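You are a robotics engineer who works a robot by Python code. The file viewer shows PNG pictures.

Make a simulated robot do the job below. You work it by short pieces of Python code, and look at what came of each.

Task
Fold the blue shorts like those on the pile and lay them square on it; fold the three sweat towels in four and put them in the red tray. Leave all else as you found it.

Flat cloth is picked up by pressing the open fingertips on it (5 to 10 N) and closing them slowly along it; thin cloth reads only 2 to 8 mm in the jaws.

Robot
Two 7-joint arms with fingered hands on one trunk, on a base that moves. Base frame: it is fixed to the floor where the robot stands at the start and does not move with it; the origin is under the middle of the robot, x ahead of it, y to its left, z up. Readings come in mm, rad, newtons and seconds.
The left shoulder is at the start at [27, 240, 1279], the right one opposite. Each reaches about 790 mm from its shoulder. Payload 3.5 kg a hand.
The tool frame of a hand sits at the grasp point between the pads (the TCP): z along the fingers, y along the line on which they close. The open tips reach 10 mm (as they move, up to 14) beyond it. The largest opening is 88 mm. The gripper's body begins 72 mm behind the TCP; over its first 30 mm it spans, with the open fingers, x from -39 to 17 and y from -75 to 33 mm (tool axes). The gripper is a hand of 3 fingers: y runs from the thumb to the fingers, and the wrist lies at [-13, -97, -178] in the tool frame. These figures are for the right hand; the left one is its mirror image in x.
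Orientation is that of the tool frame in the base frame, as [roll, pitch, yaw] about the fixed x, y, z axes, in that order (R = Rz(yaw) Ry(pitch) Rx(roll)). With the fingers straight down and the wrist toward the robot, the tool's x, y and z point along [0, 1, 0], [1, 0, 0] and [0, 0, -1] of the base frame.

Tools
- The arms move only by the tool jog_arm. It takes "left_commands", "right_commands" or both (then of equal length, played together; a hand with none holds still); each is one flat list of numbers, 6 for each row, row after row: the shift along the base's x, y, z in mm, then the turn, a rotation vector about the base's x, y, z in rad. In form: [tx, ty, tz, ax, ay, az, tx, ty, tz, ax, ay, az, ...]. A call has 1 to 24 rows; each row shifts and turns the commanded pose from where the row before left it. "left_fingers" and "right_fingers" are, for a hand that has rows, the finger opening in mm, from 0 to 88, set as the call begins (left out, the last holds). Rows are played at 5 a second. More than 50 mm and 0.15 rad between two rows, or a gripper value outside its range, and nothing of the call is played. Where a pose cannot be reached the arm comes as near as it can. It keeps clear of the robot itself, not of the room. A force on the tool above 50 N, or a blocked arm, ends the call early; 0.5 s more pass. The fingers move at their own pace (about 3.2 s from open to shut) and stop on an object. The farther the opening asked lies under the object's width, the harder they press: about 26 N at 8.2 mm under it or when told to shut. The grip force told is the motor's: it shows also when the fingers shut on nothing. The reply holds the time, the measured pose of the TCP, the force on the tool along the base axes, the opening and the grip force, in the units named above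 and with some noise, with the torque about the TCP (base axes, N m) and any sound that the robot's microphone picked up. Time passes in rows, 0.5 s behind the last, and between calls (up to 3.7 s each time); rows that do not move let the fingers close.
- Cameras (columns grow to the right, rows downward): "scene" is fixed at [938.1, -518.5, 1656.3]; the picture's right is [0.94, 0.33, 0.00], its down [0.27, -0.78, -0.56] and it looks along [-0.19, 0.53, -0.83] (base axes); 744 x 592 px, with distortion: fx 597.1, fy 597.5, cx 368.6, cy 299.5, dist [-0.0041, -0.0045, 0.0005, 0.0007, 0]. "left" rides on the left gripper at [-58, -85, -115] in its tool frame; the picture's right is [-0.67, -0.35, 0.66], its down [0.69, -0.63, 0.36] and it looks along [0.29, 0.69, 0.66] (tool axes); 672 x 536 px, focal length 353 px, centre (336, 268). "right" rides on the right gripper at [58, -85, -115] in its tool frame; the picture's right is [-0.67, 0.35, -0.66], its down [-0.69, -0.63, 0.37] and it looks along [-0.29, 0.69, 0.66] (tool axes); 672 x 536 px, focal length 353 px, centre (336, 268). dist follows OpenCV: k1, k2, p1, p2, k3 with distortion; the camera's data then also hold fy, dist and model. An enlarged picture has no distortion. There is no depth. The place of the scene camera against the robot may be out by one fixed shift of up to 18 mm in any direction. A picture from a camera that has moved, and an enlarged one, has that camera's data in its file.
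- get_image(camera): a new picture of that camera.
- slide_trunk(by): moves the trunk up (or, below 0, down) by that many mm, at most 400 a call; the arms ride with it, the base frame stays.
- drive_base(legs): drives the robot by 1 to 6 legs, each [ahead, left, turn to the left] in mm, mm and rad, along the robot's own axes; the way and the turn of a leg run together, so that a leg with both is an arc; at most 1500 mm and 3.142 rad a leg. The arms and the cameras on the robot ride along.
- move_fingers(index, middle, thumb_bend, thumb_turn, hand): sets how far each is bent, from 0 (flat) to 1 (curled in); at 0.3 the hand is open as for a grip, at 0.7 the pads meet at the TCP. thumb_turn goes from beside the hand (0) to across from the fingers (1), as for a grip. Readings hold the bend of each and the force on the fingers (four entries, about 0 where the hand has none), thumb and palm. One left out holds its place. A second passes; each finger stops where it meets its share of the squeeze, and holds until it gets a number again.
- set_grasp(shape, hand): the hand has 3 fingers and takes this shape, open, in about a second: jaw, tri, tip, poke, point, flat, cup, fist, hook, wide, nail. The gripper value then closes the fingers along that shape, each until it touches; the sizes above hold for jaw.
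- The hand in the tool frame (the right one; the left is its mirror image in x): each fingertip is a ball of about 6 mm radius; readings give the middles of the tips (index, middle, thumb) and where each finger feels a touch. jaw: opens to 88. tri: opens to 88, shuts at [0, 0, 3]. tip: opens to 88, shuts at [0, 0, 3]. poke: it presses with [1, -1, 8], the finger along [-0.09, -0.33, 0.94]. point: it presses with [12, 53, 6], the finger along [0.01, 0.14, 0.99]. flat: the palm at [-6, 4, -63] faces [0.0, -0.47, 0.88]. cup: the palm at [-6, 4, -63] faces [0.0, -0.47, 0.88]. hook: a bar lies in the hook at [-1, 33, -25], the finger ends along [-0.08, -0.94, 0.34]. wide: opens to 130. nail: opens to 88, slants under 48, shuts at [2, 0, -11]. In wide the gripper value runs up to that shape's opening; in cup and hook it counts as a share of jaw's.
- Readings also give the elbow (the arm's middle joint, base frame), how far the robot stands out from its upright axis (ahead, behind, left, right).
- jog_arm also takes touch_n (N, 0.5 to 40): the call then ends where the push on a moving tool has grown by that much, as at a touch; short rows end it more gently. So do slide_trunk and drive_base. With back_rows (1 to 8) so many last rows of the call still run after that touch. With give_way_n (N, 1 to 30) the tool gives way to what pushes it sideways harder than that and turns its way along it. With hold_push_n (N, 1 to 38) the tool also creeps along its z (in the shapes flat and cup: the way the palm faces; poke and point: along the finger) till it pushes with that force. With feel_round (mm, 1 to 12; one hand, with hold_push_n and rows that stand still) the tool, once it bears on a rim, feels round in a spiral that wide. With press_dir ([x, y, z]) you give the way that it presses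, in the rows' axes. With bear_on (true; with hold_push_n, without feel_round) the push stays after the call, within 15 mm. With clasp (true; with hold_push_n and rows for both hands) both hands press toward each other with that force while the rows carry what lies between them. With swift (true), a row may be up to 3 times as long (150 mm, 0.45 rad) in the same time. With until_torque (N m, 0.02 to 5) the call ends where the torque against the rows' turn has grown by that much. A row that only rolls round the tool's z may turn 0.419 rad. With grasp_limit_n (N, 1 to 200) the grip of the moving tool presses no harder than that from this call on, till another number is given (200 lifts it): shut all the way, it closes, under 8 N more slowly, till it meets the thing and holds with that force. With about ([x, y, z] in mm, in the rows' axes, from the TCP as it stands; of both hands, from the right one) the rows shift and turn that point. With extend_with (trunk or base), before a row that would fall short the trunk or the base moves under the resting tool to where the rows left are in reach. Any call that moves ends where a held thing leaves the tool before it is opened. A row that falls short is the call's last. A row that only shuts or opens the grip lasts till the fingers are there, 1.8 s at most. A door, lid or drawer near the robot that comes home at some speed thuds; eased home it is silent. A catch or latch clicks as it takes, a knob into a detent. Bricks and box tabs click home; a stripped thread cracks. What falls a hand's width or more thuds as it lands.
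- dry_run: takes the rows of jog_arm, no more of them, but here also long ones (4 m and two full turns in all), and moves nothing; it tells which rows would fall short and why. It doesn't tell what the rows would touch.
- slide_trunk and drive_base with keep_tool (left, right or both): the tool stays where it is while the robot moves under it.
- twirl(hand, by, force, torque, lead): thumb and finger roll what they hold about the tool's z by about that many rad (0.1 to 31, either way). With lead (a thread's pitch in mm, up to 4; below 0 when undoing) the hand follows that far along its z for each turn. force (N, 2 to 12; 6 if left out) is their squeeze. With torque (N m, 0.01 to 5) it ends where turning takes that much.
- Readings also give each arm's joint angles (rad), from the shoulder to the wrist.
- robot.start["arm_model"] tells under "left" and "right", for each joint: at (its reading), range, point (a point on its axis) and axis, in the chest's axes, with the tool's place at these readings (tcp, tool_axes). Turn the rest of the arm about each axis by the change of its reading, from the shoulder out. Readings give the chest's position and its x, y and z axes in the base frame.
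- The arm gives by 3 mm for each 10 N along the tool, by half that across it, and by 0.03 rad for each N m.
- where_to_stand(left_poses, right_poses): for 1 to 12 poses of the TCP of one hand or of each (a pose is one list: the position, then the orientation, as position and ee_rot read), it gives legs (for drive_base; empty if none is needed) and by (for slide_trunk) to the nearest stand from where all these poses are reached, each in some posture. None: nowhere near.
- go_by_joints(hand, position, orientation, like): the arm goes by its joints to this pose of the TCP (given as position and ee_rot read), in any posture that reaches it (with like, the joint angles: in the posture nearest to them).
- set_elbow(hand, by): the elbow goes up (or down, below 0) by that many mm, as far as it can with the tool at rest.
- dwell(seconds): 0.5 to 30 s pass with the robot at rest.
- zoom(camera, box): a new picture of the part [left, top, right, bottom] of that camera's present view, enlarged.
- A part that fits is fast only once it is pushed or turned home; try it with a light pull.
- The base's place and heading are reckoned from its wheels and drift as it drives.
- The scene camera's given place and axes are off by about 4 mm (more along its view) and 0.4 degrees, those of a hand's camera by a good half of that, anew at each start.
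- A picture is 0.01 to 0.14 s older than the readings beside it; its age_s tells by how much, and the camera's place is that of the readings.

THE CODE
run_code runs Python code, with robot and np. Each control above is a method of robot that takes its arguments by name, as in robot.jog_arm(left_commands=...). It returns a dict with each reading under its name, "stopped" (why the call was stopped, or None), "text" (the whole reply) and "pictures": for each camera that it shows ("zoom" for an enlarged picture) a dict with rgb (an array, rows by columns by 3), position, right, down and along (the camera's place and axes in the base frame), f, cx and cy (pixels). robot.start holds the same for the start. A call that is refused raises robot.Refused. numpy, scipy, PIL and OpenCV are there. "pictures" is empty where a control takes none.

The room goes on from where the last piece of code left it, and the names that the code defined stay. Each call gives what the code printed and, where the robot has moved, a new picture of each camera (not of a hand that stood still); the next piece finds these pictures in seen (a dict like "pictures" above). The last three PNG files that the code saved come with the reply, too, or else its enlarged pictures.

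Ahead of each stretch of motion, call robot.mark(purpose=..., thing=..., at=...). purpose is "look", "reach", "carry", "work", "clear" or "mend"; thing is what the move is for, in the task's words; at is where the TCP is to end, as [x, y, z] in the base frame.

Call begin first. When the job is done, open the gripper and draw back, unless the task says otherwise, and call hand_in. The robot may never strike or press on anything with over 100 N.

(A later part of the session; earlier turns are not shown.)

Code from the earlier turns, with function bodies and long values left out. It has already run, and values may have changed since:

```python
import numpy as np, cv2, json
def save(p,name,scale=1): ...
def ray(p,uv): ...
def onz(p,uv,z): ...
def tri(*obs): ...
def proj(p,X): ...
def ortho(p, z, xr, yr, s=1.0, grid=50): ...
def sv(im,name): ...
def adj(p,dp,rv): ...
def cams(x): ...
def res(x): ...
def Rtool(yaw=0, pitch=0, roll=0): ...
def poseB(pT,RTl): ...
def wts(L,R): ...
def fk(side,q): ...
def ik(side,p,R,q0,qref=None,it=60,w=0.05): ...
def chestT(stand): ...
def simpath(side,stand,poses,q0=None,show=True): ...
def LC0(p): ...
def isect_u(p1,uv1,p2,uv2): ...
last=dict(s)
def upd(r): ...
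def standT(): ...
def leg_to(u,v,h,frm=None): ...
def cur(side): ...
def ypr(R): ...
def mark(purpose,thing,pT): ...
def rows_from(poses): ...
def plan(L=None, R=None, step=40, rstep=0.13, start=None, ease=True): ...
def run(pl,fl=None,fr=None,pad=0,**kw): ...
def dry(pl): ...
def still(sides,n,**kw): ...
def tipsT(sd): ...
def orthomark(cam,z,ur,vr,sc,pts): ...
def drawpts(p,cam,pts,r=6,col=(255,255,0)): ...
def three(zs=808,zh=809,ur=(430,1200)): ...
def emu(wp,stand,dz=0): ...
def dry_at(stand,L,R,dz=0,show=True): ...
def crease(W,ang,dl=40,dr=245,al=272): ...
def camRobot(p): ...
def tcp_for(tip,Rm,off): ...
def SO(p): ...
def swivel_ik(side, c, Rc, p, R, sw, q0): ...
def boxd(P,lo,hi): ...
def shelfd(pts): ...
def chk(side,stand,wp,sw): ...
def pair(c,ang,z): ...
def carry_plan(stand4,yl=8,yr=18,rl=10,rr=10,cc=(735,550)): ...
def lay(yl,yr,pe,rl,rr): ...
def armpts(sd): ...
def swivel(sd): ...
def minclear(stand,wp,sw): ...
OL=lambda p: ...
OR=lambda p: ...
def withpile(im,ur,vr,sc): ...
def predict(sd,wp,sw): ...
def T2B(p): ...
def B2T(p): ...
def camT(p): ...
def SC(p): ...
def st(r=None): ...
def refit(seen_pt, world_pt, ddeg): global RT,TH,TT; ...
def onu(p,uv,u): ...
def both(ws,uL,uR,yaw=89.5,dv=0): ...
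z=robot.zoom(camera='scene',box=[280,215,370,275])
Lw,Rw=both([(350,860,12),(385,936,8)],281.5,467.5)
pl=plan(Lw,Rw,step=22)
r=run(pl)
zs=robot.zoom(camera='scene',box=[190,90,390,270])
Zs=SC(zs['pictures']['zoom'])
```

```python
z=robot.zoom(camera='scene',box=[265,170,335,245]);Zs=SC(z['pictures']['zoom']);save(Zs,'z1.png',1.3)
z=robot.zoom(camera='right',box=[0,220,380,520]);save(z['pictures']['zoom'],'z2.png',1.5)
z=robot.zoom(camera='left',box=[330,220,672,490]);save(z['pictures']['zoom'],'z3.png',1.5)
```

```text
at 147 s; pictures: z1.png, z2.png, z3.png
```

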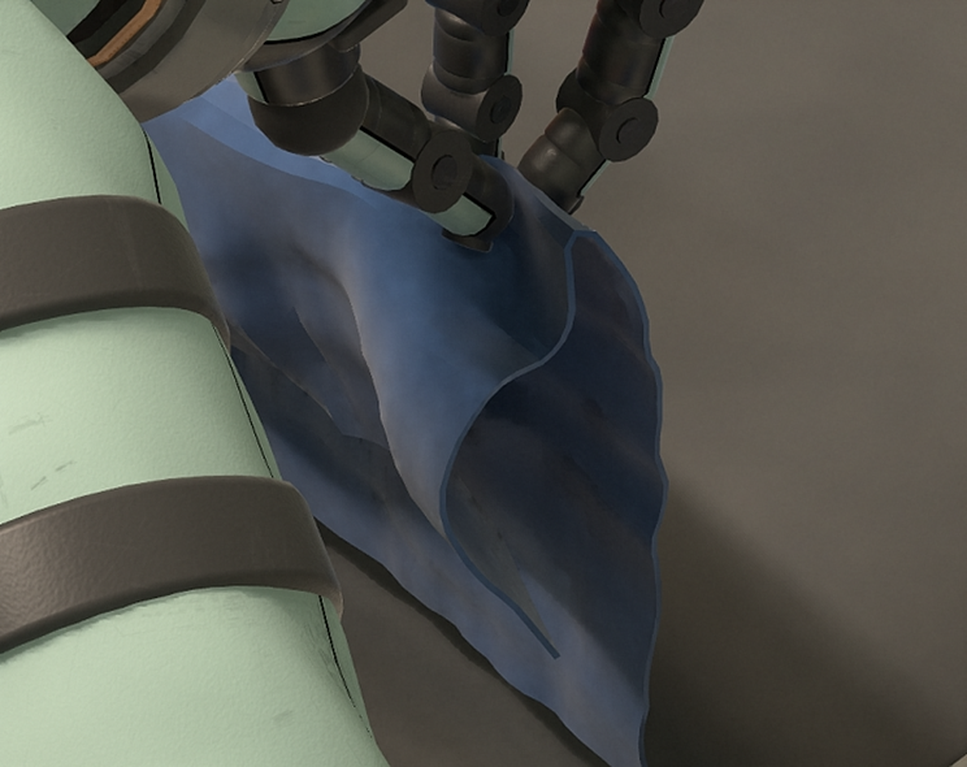

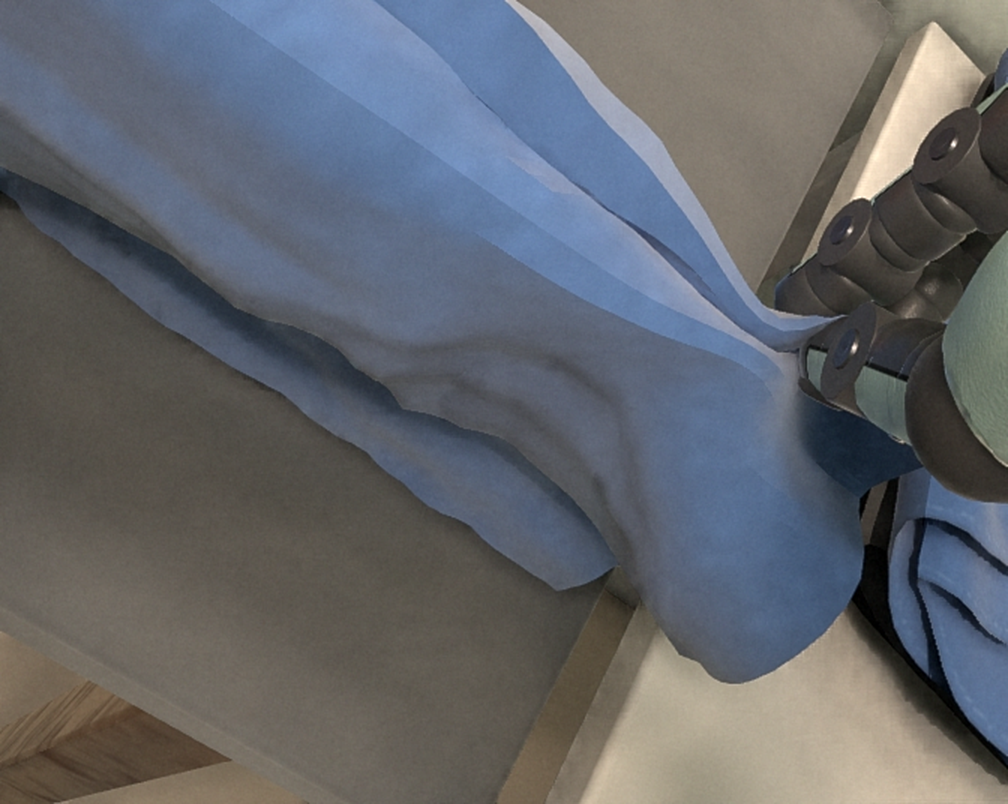

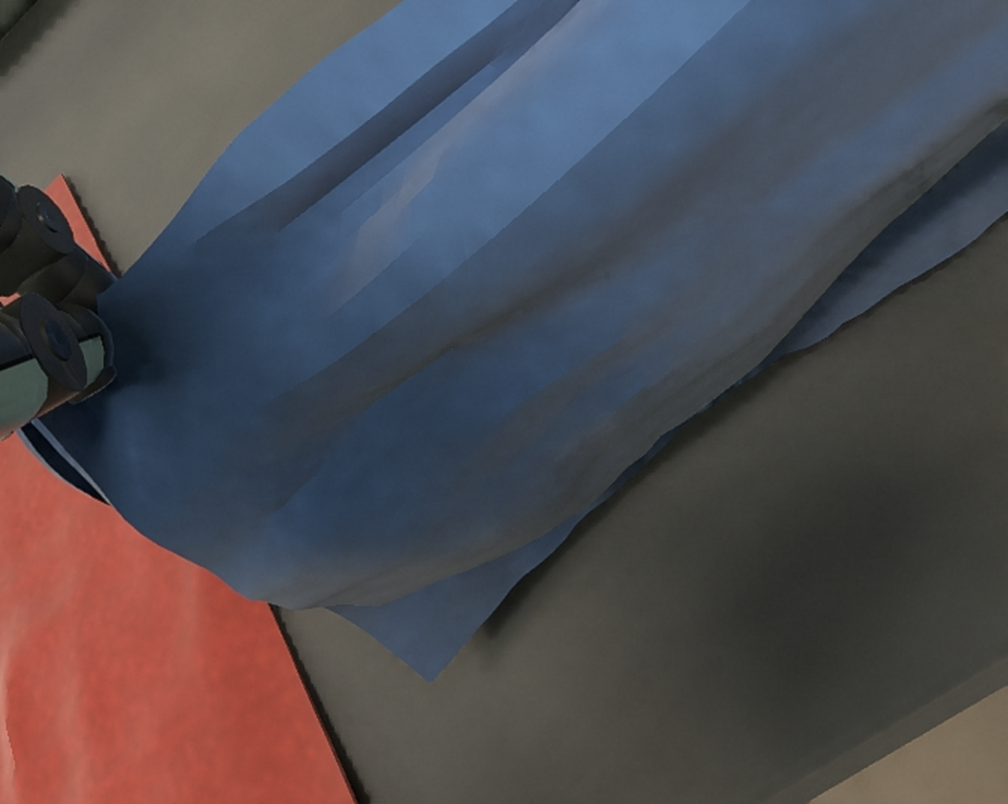

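```python
near=[(585,230),(570,255),(573,305),(560,345),(540,365),(500,385),(465,425),(443,480),(445,535),(470,572),(520,612),(557,657)]
far=[(585,230),(625,265),(645,310),(660,390),(665,490),(655,560),(658,620),(645,700),(645,767)]
Zp=SC(zs['pictures']['zoom'])
for u in(484,490,496):
    a=np.array([onu(Zs,(x/1.3,y/1.3),u) for x,y in near]);b=np.array([onu(Zs,(x/1.3,y/1.3),u) for x,y in far]+[onu(Zp,(660/1.4,708/1.4),u)])
    la,lb=[np.linalg.norm(np.diff(c,axis=0),axis=1).sum() for c in(a,b)]
    print(u,round(la),round(lb),round(la+lb),'apex',a[0],'bulge',a[7],'near end',a[-1],'far end',b[-1])
```

```text
484 122 155 276 apex [484.  388.6 936.9] bulge [484.  353.7 902.3] near end [484.  372.3 842.1] far end [484.  399.2 791.5]
490 121 153 274 apex [490.  384.2 944.4] bulge [490.  349.7 910.1] near end [490.  368.1 850.5] far end [490.  394.8 800.4]
496 119 152 271 apex [496.  379.9 951.8] bulge [496.  345.7 917.9] near end [496.  363.9 858.9] far end [496.  390.3 809.3]
at 147 s; pictures: none, as the robot has not moved
```

```python
Lw,Rw=both([(388,918,7),(402,896,5),(416,876,3)],281.5,467.5)
mark('mend','blue sweat towel',(281.5,500,803))
r=run(plan(Lw,Rw,step=11));st(r)
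zs=robot.zoom(camera='scene',box=[230,150,370,270]);Zs=SC(zs['pictures']['zoom']);save(Zs,'z3.png',1.4)
```

```text
stopped: None t 149.3
stand [319.5 -23.1  89.6] chest z 1213.7
left [281.6 415.4 876. ] [90.  3.  0.] F [0.6 0.7 0.1] gap 0.0 grip 26.3 elb [ 44. 161. 947.] q [ 0.48  0.23 -0.74  1.94  0.55 -1.98  1.54]
right [466.8 415.5 876.3] [89.4  3.1 -0.1] F [-0.5 -0.6 -0.8] gap 0.6 grip 26.0 elb [719. 160. 999.] q [ 0.5   0.68 -0.77  2.11  0.75 -1.79  1.61]
at 149 s; pictures: scene, right, left, z3.png
```

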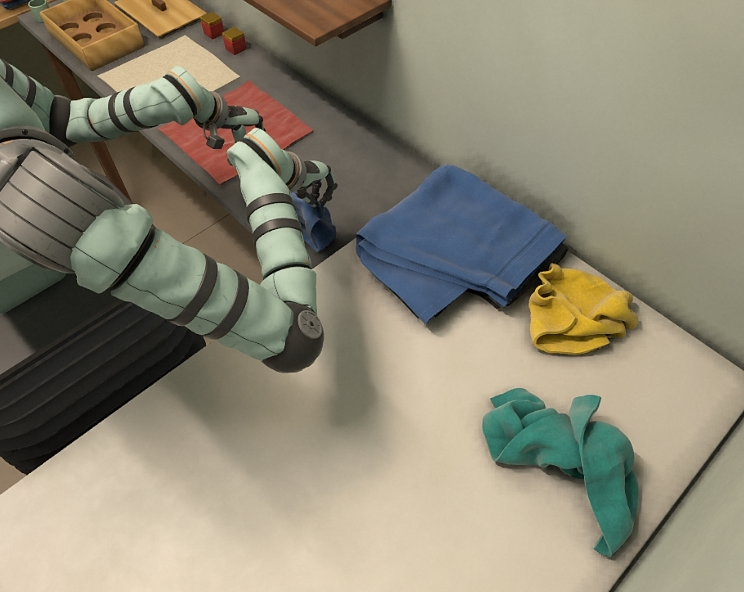

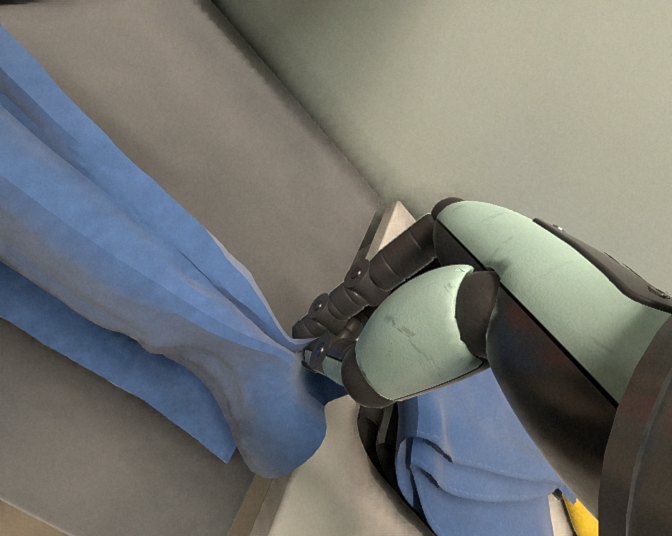

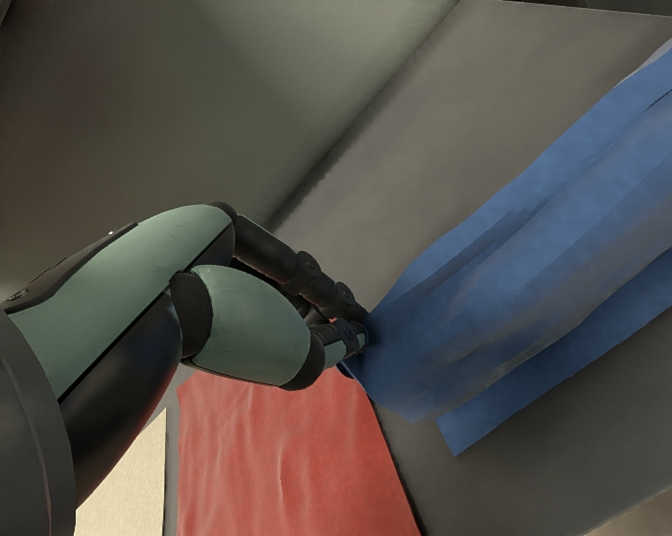

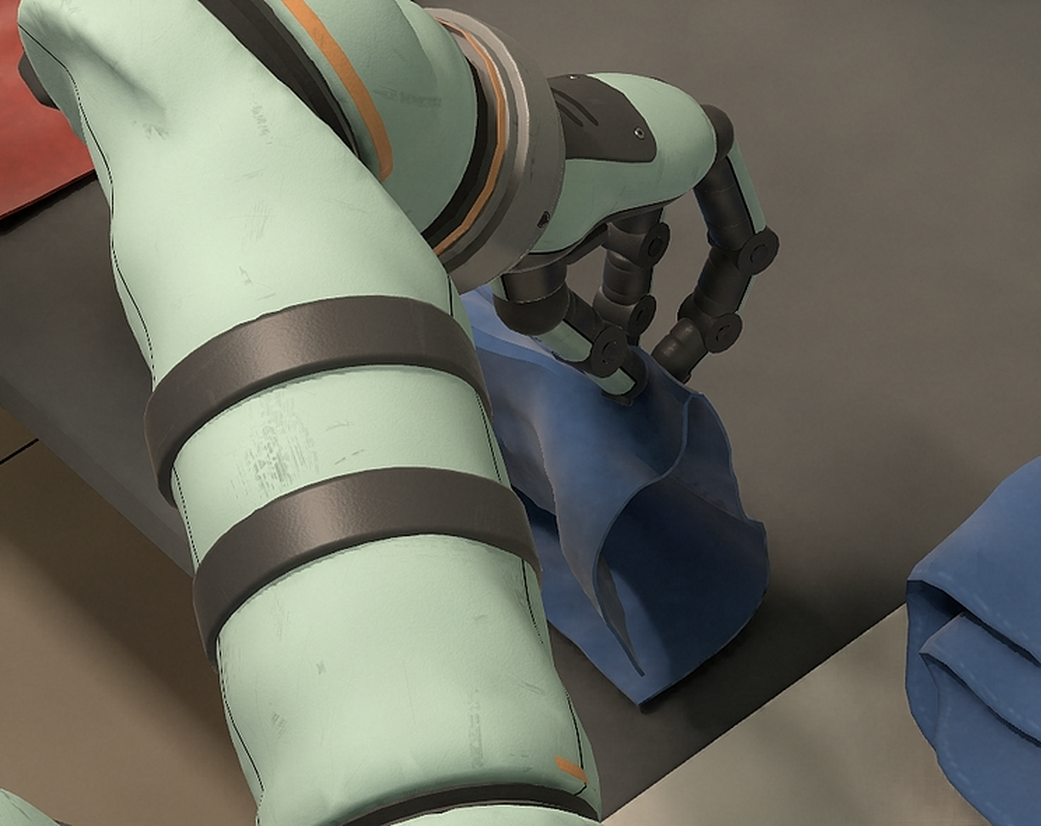

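```python
Rx,Lx=camT(seen['right']),camT(seen['left'])
print('bottom',onz(Lx,(457,457),786).round(1),onz(Rx,(227,463),786).round(1),onz(Zs,(640/1.4,705/1.4),786).round(1))
for u in(484,490,496):print(u,onu(Zs,(643/1.4,676/1.4),u))
print(onz(Lx,(600,352),786).round(1),onz(Rx,(100,375),786).round(1))
```

```text
bottom [259.9 379.7 786. ] [495.6 380.1 786. ] [491.6 384.7 786. ]
484 [484.  392.3 785.5]
490 [490.  387.9 794.4]
496 [496.  383.6 803.4]
[347.9 381.6 786. ] [415.9 380.8 786. ]
at 149 s; pictures: none, as the robot has not moved
```

```python
Lw,Rw=both([(423,870,2),(445,860,-1),(468,842,-5),(484,821,-8),(491,804,-10)],281.5,467.5)
r=run(plan(Lw,Rw,step=11));st(r)
zs=robot.zoom(camera='scene',box=[240,140,400,275]);Zs=SC(zs['pictures']['zoom']);save(Zs,'z3.png',1.4)
```

```text
stopped: None t 151.8
stand [319.5 -23.1  89.6] chest z 1214.1
left [281.2 491.2 804.6] [ 89.5 -10.1   0.1] F [2.  0.4 0.6] gap 0.0 grip 26.1 elb [ 59. 228. 992.] q [ 0.74  0.23 -0.75  1.37  0.75 -1.64  1.38]
right [467.5 491.7 803.4] [89.6 -9.8 -0.1] F [-2.2 -1.3  1. ] gap 0.6 grip 25.4 elb [ 673.  213. 1011.] q [ 0.69  0.55 -0.79  1.53  0.9  -1.52  1.32]
at 152 s; pictures: scene, right, left, z3.png
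```

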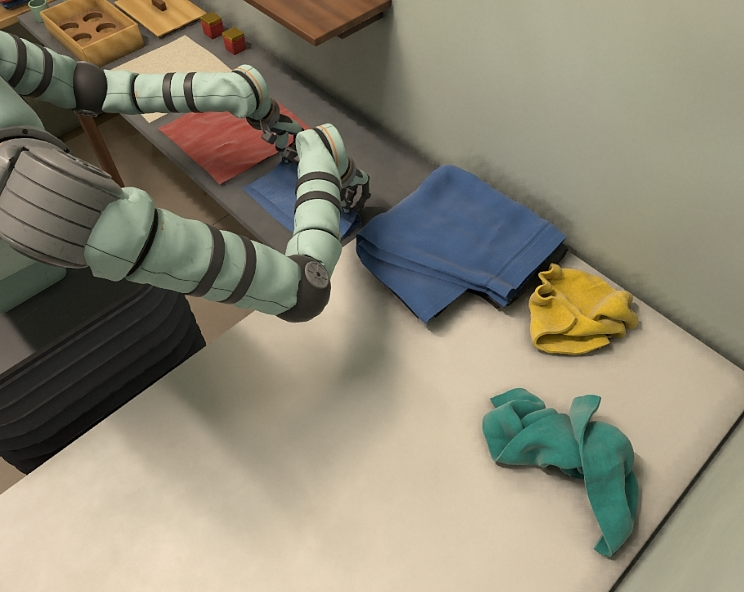

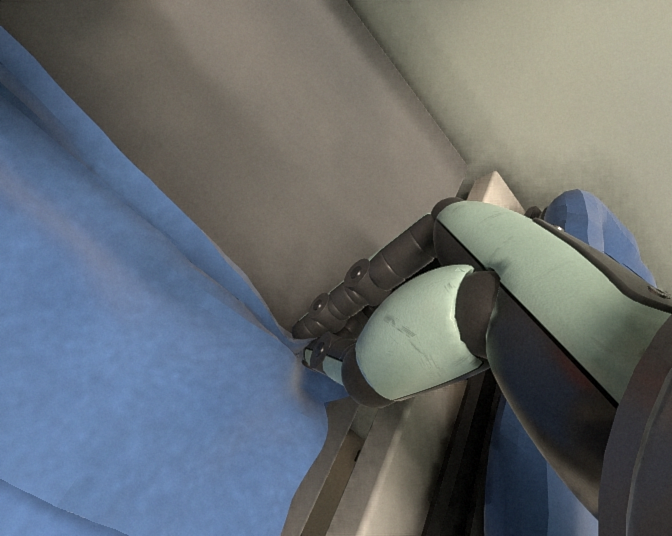

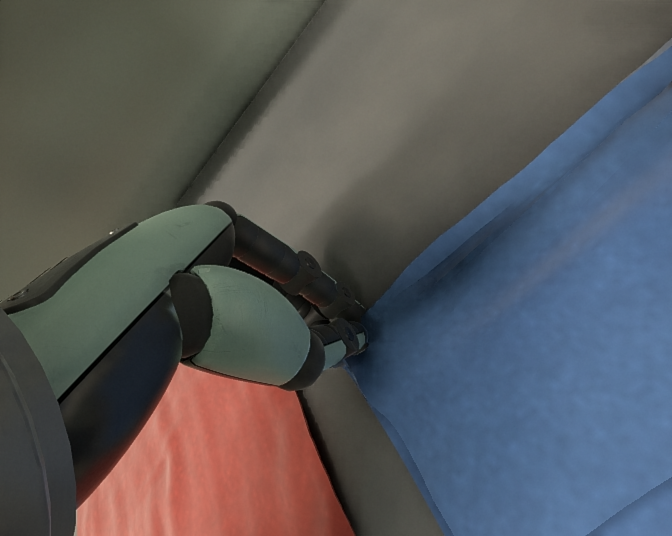

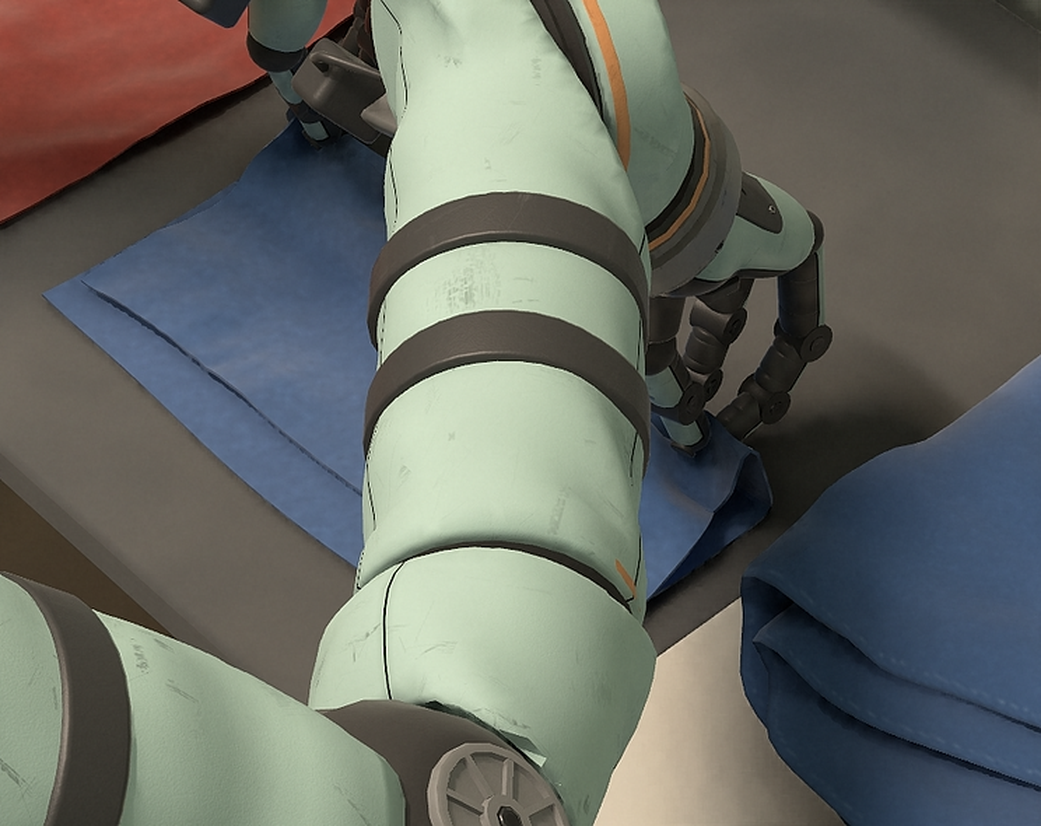

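```python
Lw,Rw=both([(470,836,-6),(436,868,0),(403,882,3),(402,871,3),(424,862,1),(449,845,-4),(465,824,-8),(474,803,-10)],281.5,467.5)
mark('mend','blue sweat towel',Lw[-1][0])
r=run(plan(Lw,Rw,step=12));st(r)
zs=robot.zoom(camera='scene',box=[240,140,400,275]);Zs=SC(zs['pictures']['zoom']);save(Zs,'z3.png',1.4)
```

```text
stopped: None t 156.5
stand [319.5 -23.1  89.6] chest z 1214.5
left [282.1 474.5 802.4] [89.5 -9.8  0.2] F [ 1.5 -0.5  0.1] gap 0.0 grip 25.8 elb [ 54. 217. 984.] q [ 0.7   0.24 -0.76  1.44  0.74 -1.68  1.41]
right [467.6 473.2 803.8] [ 89.6 -10.2   0.1] F [-3.3 -0.9  0.1] gap 2.0 grip 26.1 elb [ 684.  204. 1009.] q [ 0.66  0.57 -0.8   1.61  0.9  -1.55  1.37]
at 156 s; pictures: scene, right, left, z3.png
```

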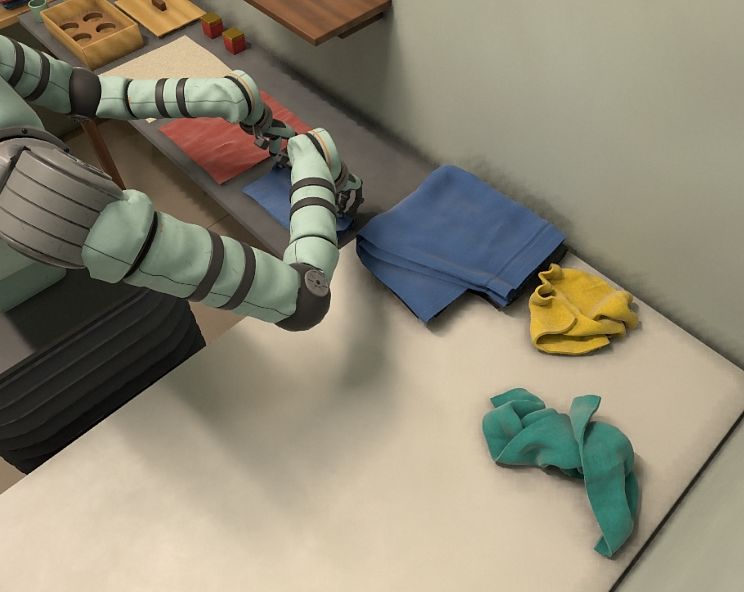

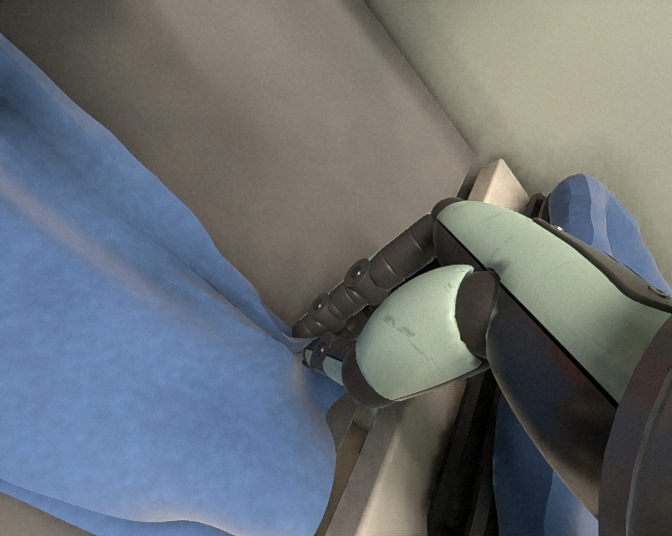

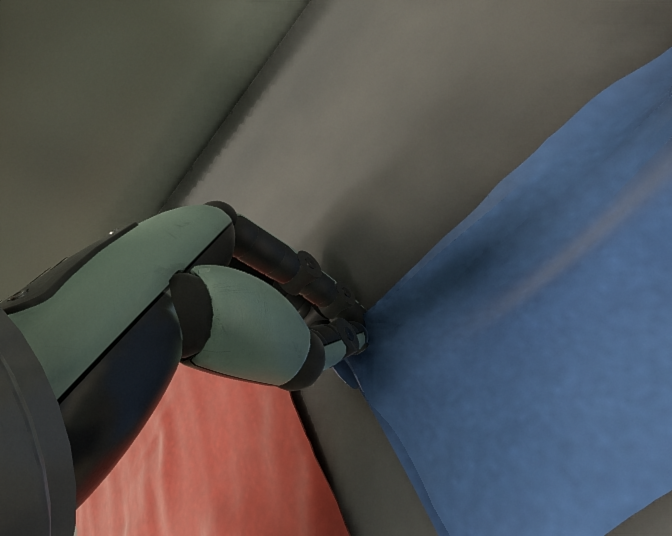

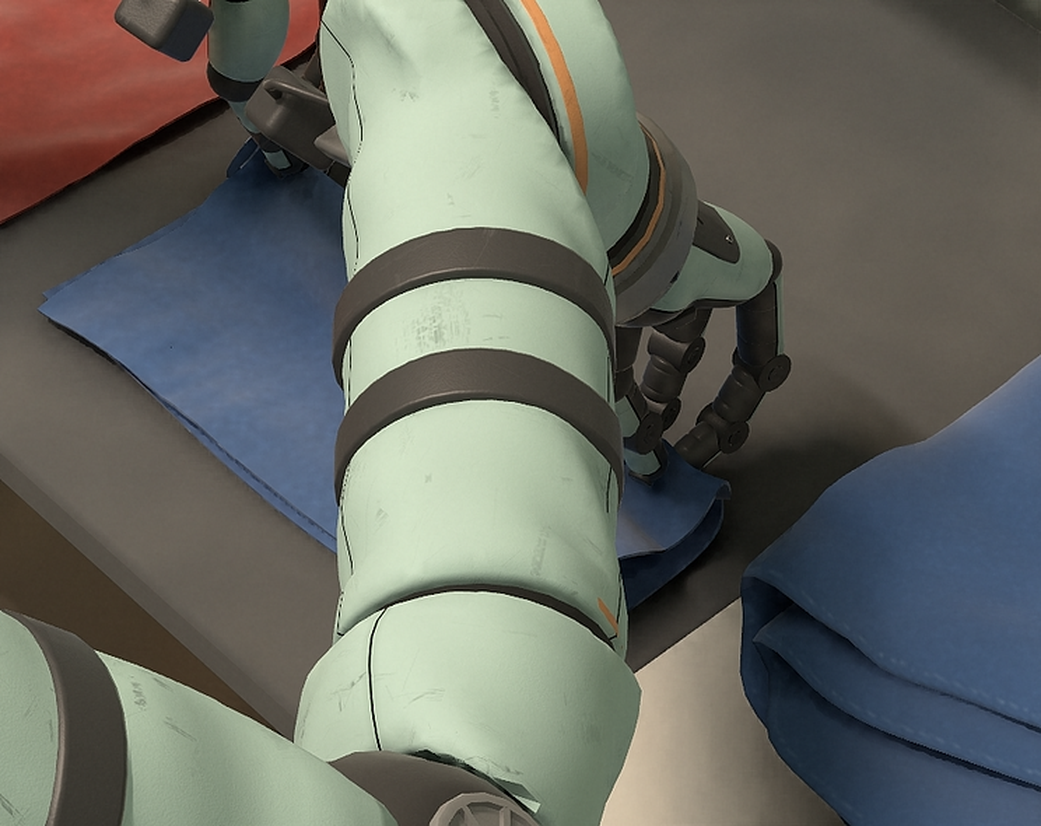

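```python
z=robot.zoom(camera='right',box=[0,300,400,536]);save(z['pictures']['zoom'],'z2.png',1.5)
z=robot.zoom(camera='scene',box=[320,200,370,250]);save(z['pictures']['zoom'],'z1.png')
```

```text
at 156 s; pictures: z2.png, z1.png
```

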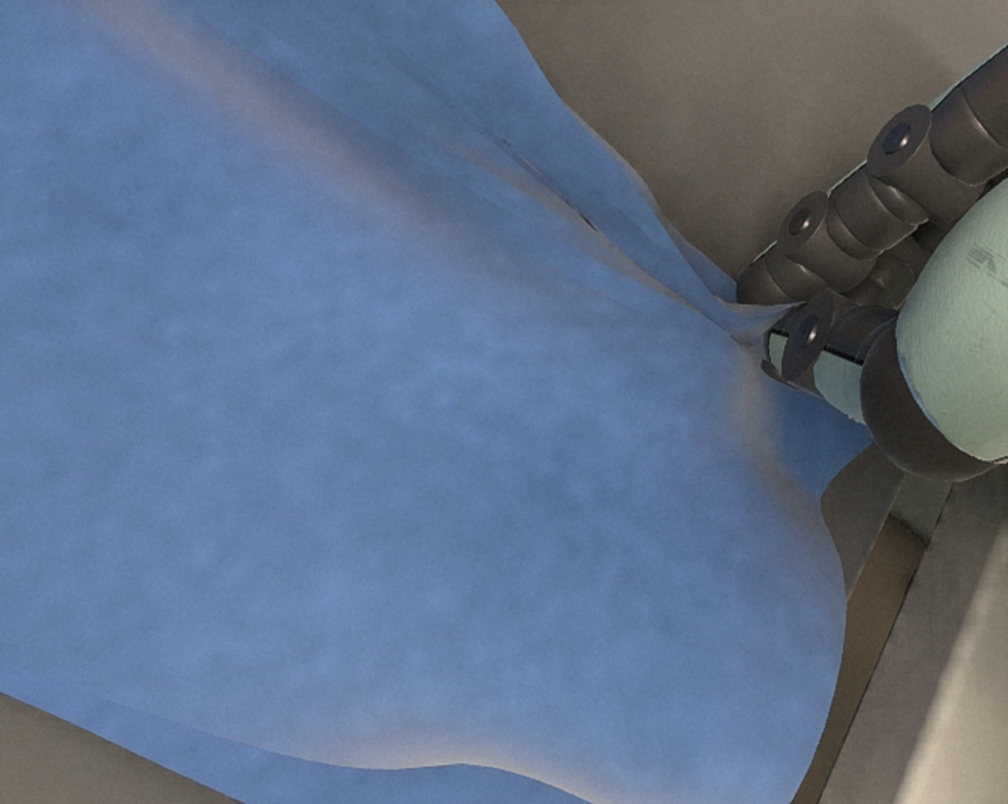

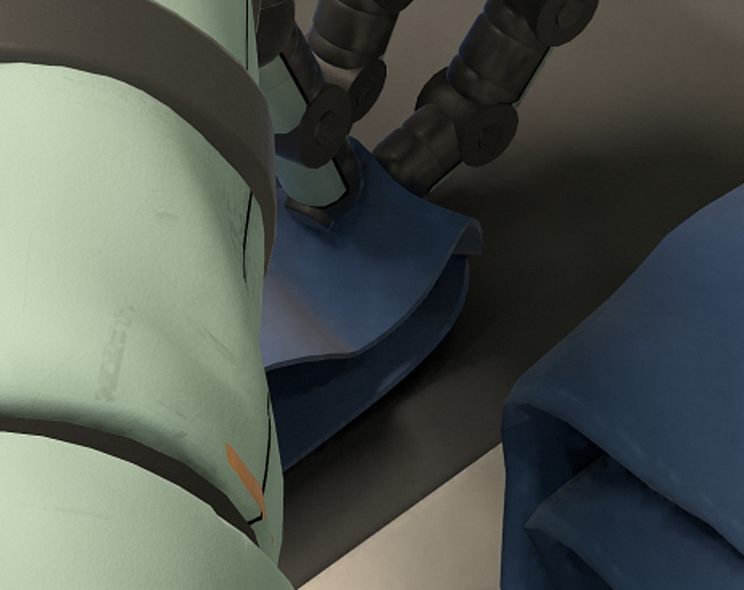

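```python
pL,RL=cur('left');pR,RR=cur('right')
mark('work','blue sweat towel',pR+[0,9,0])
r=run(plan([(pL+[0,2,-1],RL)],[(pR+[0,9,-2],RR)],step=5))
pL,RL=cur('left');pR,RR=cur('right')
Lw=[(pL+[0,2,30],Rtool(90,-8)),((240,470,885),Rtool(90,0)),((150,450,930),Rtool(90,0))]
Rw=[(pR+[0,2,30],Rtool(92,-8)),((440,468,875),Rtool(122,0)),((378,438,880),Rtool(180,0))]
pl=plan(Lw,Rw,step=32)
for sd in pl: pl[sd]=[pl[sd][0]]*4+pl[sd]
dry(pl)
mark('reach','blue sweat towel',Rw[-1][0])
r=run(pl,54,60);st(r)
zs=robot.zoom(camera='scene',box=[220,140,380,275]);Zs=SC(zs['pictures']['zoom']);save(Zs,'z3.png',1.4)
```

```text
18 rows: every row is in reach
left fingertips at the last pose, as now bent (base frame): [[356.0, 341.0, 926.0], [341.0, 346.0, 929.0], [348.0, 336.0, 929.0]]
right fingertips at the last pose, as now bent (base frame): [[541.0, 214.0, 878.0], [542.0, 230.0, 880.0], [549.0, 219.0, 880.0]]
stopped: None t 162.8
stand [319.5 -23.1  89.6] chest z 1213.7
left [149.4 449.7 929.7] [89.7 -0.5 -0.2] F [ 1.2  0.2 -0.3] gap 53.1 grip 0.0 elb [-60. 176. 994.] q [ 0.52  0.59 -0.48  2.07  1.   -1.99  1.44]
right [379.2 438.3 879.6] [-1.799e+02  2.000e-01 -1.000e-01] F [-0.7 -0.4  0.4] gap 57.7 grip 0.0 elb [ 689.  254. 1068.] q [ 0.91  0.66 -0.92  1.56  1.83 -1.28 -0.4 ]
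at 163 s; pictures: scene, right, left, z3.png
```

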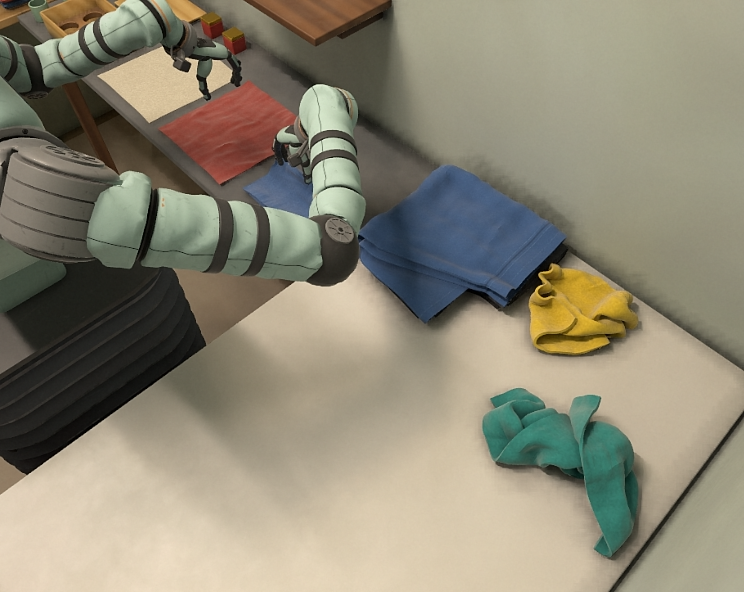

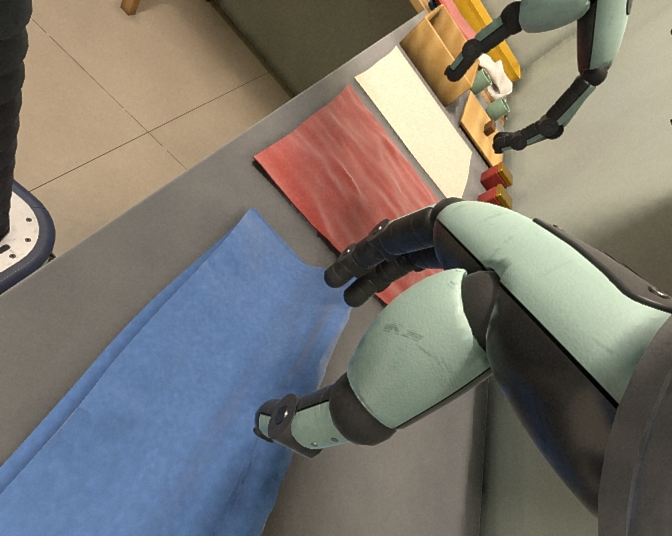

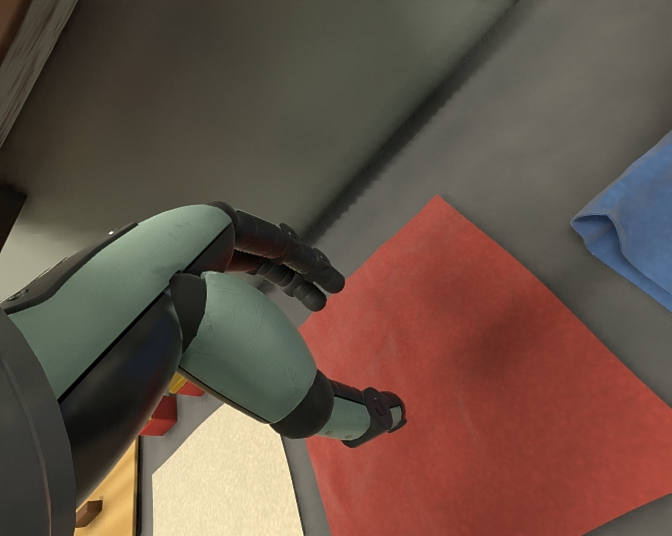

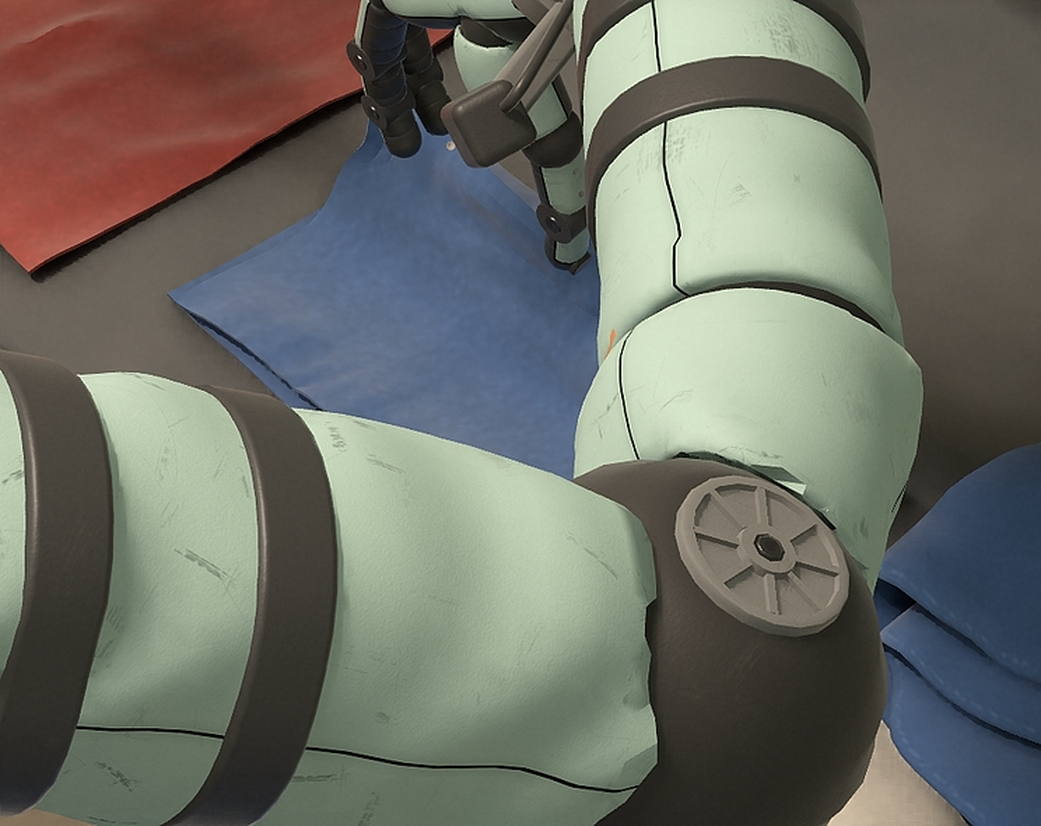

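```python
sv(np.hstack([orthomark(camT(seen['right']),789,(220,540),(340,540),2.4,tipsT('right')),orthomark(Zs,789,(220,540),(340,540),2.4,tipsT('right'))]),'o1.png')
```

```text
at 163 s; pictures: o1.png
```

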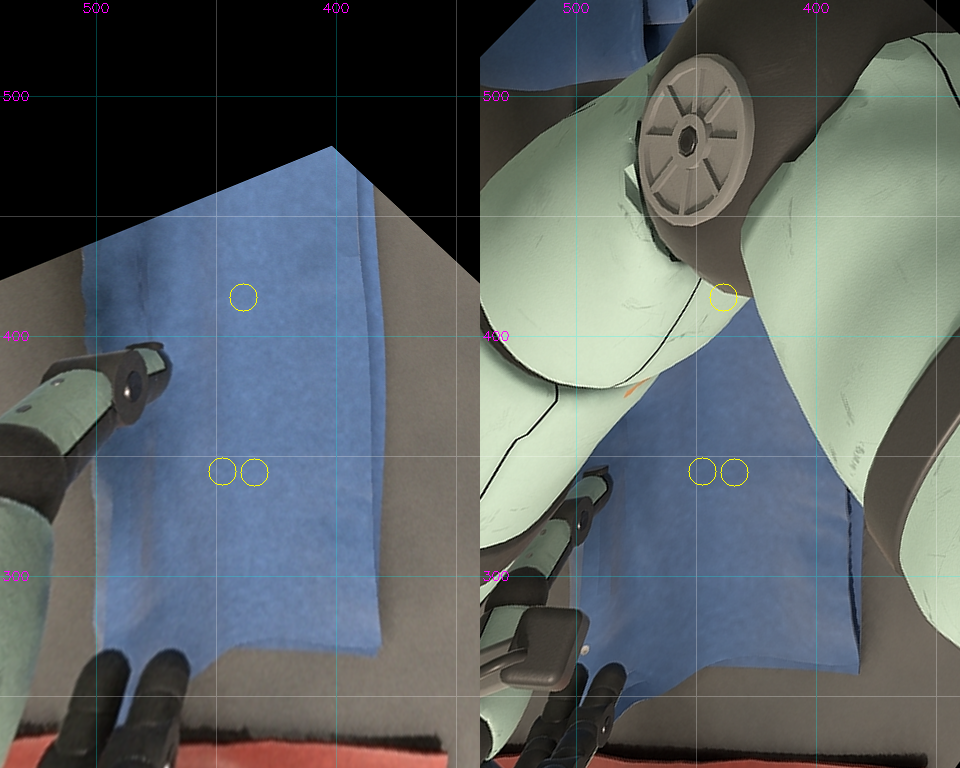

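```python
Ry=Rtool(180,0)
mark('reach','blue sweat towel',(378,440,792))
r=run(plan(None,[((378,440,830),Ry),((378,440,796),Ry)],step=24));st(r)
R_before=robot.get_image(camera='right')['pictures']['right']
r=still(['right'],5,hold_push_n=8);st(r)
r=still(['right'],12,hold_push_n=8,right_fingers=0);st(r)
print(last['right_fingertips'])
Rn=robot.get_image(camera='right')['pictures']['right'];zs=robot.zoom(camera='scene',box=[220,140,380,275]);Zs=SC(zs['pictures']['zoom'])
sv(np.hstack([orthomark(c_,789,(220,540),(340,540),2.4,tipsT('right')) for c_ in(camT(R_before),camT(Rn),Zs)]),'o1.png')
```

```text
stopped: None t 164.2
stand [319.5 -23.1  89.6] chest z 1213.7
left [149.4 449.7 929.7] [89.7 -0.5 -0.2] F [ 1.2  0.2 -0.3] gap 53.1 grip 0.1 elb [-60. 176. 994.] q [ 0.52  0.59 -0.48  2.07  1.   -1.99  1.44]
right [377.4 439.8 795.9] [-1.799e+02 -5.000e-01  1.000e-01] F [-1.3  0.7  0.5] gap 57.7 grip 0.0 elb [ 661.  241. 1031.] q [ 0.82  0.54 -0.94  1.34  1.74 -1.19 -0.61]
stopped: None t 165.6
stand [319.5 -23.1  89.6] chest z 1213.7
left [149.3 449.3 929.8] [89.7 -0.5 -0.2] F [ 1.1 -0.1 -0.6] gap 53.1 grip 0.0 elb [-60. 176. 994.] q [ 0.52  0.59 -0.48  2.07  1.   -1.98  1.44]
right [377.8 439.8 791.3] [-1.799e+02  1.000e-01 -1.000e-01] F [-0.3 -0.1  7.5] gap 57.7 grip 0.0 elb [ 660.  238. 1028.] q [ 0.8   0.53 -0.94  1.32  1.75 -1.18 -0.64]
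stopped: None t 171.8
stand [319.5 -23.1  89.6] chest z 1213.7
left [149.  449.6 929.8] [89.7 -0.5 -0.2] F [ 1.8 -0.5 -0.7] gap 53.1 grip 0.0 elb [-60. 176. 994.] q [ 0.52  0.59 -0.48  2.07  1.   -1.99  1.44]
right [376.3 441.2 790.1] [-1.8e+02 -1.0e-01 -1.0e-01] F [-0.1  2.7  9.6] gap 4.9 grip 25.5 elb [ 658.  239. 1028.] q [ 0.81  0.52 -0.94  1.32  1.74 -1.18 -0.64]
[[7.4, 11.8, 2.5], [-11.0, 0.0, 2.3], [2.6, 0.4, -1.5]]
at 172 s; pictures: scene, right, o1.png
```

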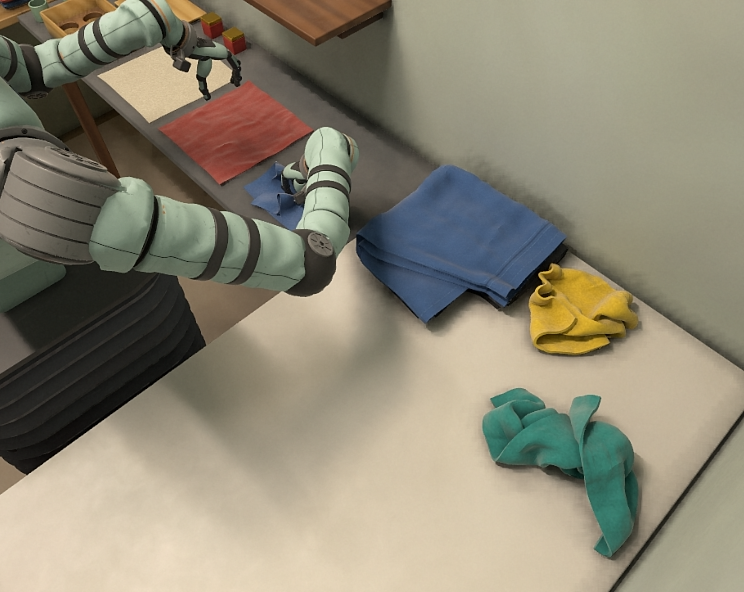

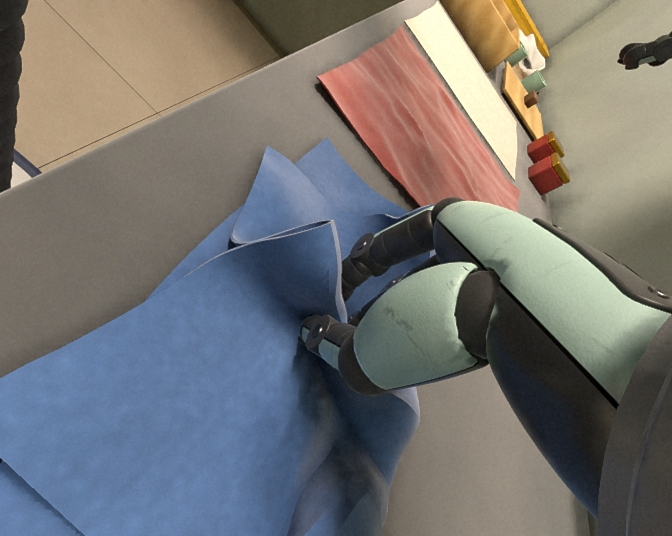

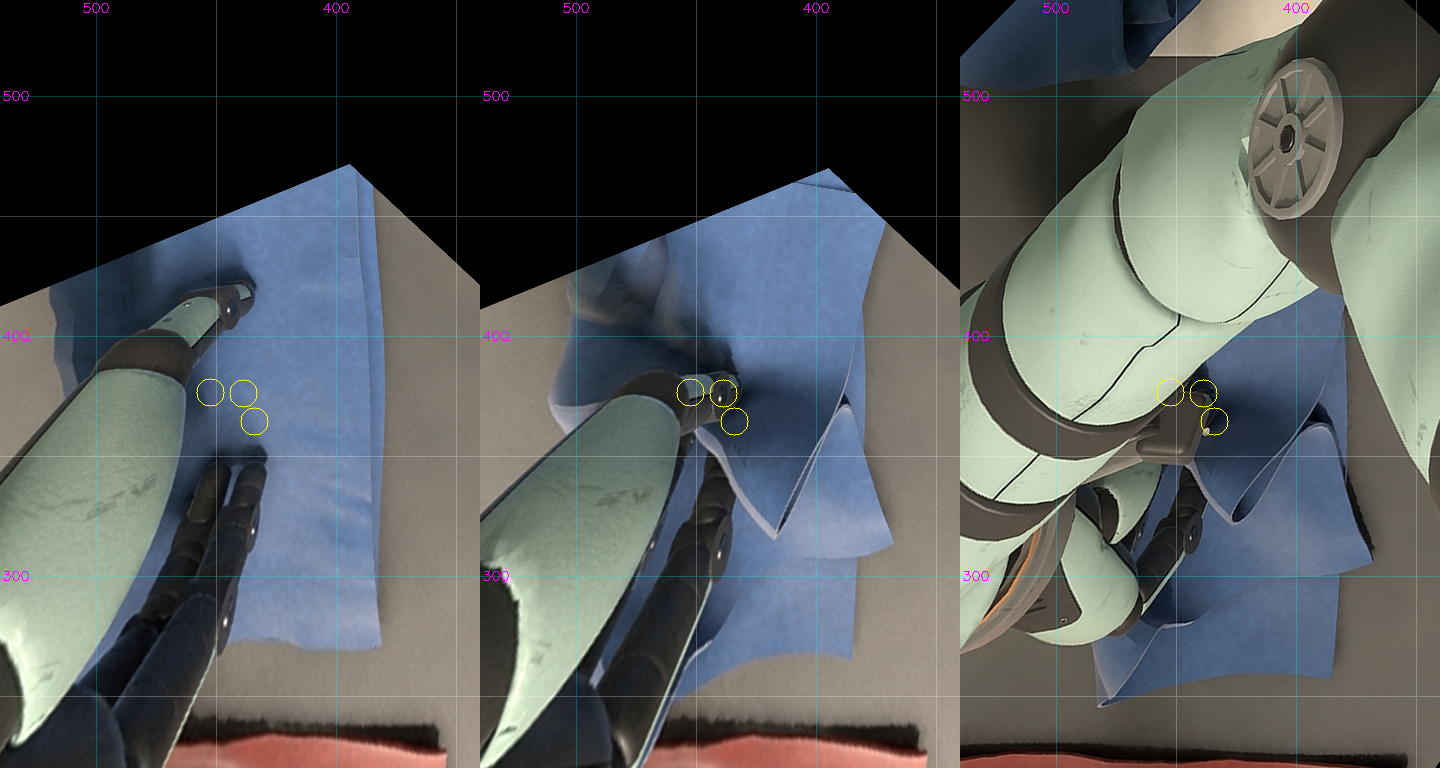

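```python
mark('mend','blue sweat towel',cur('right')[0])
r=still(['right'],12,hold_push_n=6,right_fingers=62);st(r)
print(last['right_fingertips'])
Rn=robot.get_image(camera='right')['pictures']['right'];zs=robot.zoom(camera='scene',box=[220,140,380,275]);Zs=SC(zs['pictures']['zoom'])
sv(np.hstack([orthomark(c_,789,(220,540),(340,540),2.4,tipsT('right')) for c_ in(camT(Rn),Zs)]),'o1.png')
```

```text
stopped: None t 175.0
stand [319.5 -23.1  89.6] chest z 1213.7
left [148.9 449.4 929.8] [89.7 -0.5 -0.2] F [0.6 0.4 0. ] gap 53.1 grip 0.1 elb [-60. 176. 994.] q [ 0.53  0.59 -0.48  2.07  1.   -1.98  1.44]
right [376.  440.1 791.5] [-1.798e+02 -1.000e-01 -1.000e-01] F [-3.3 -0.2  7.2] gap 19.1 grip 0.7 elb [ 658.  239. 1028.] q [ 0.81  0.52 -0.94  1.32  1.74 -1.18 -0.64]
[[5.0, 13.3, 2.9], [-8.8, 15.3, 3.3], [-0.5, -15.6, 2.1]]
at 175 s; pictures: scene, right, o1.png
```

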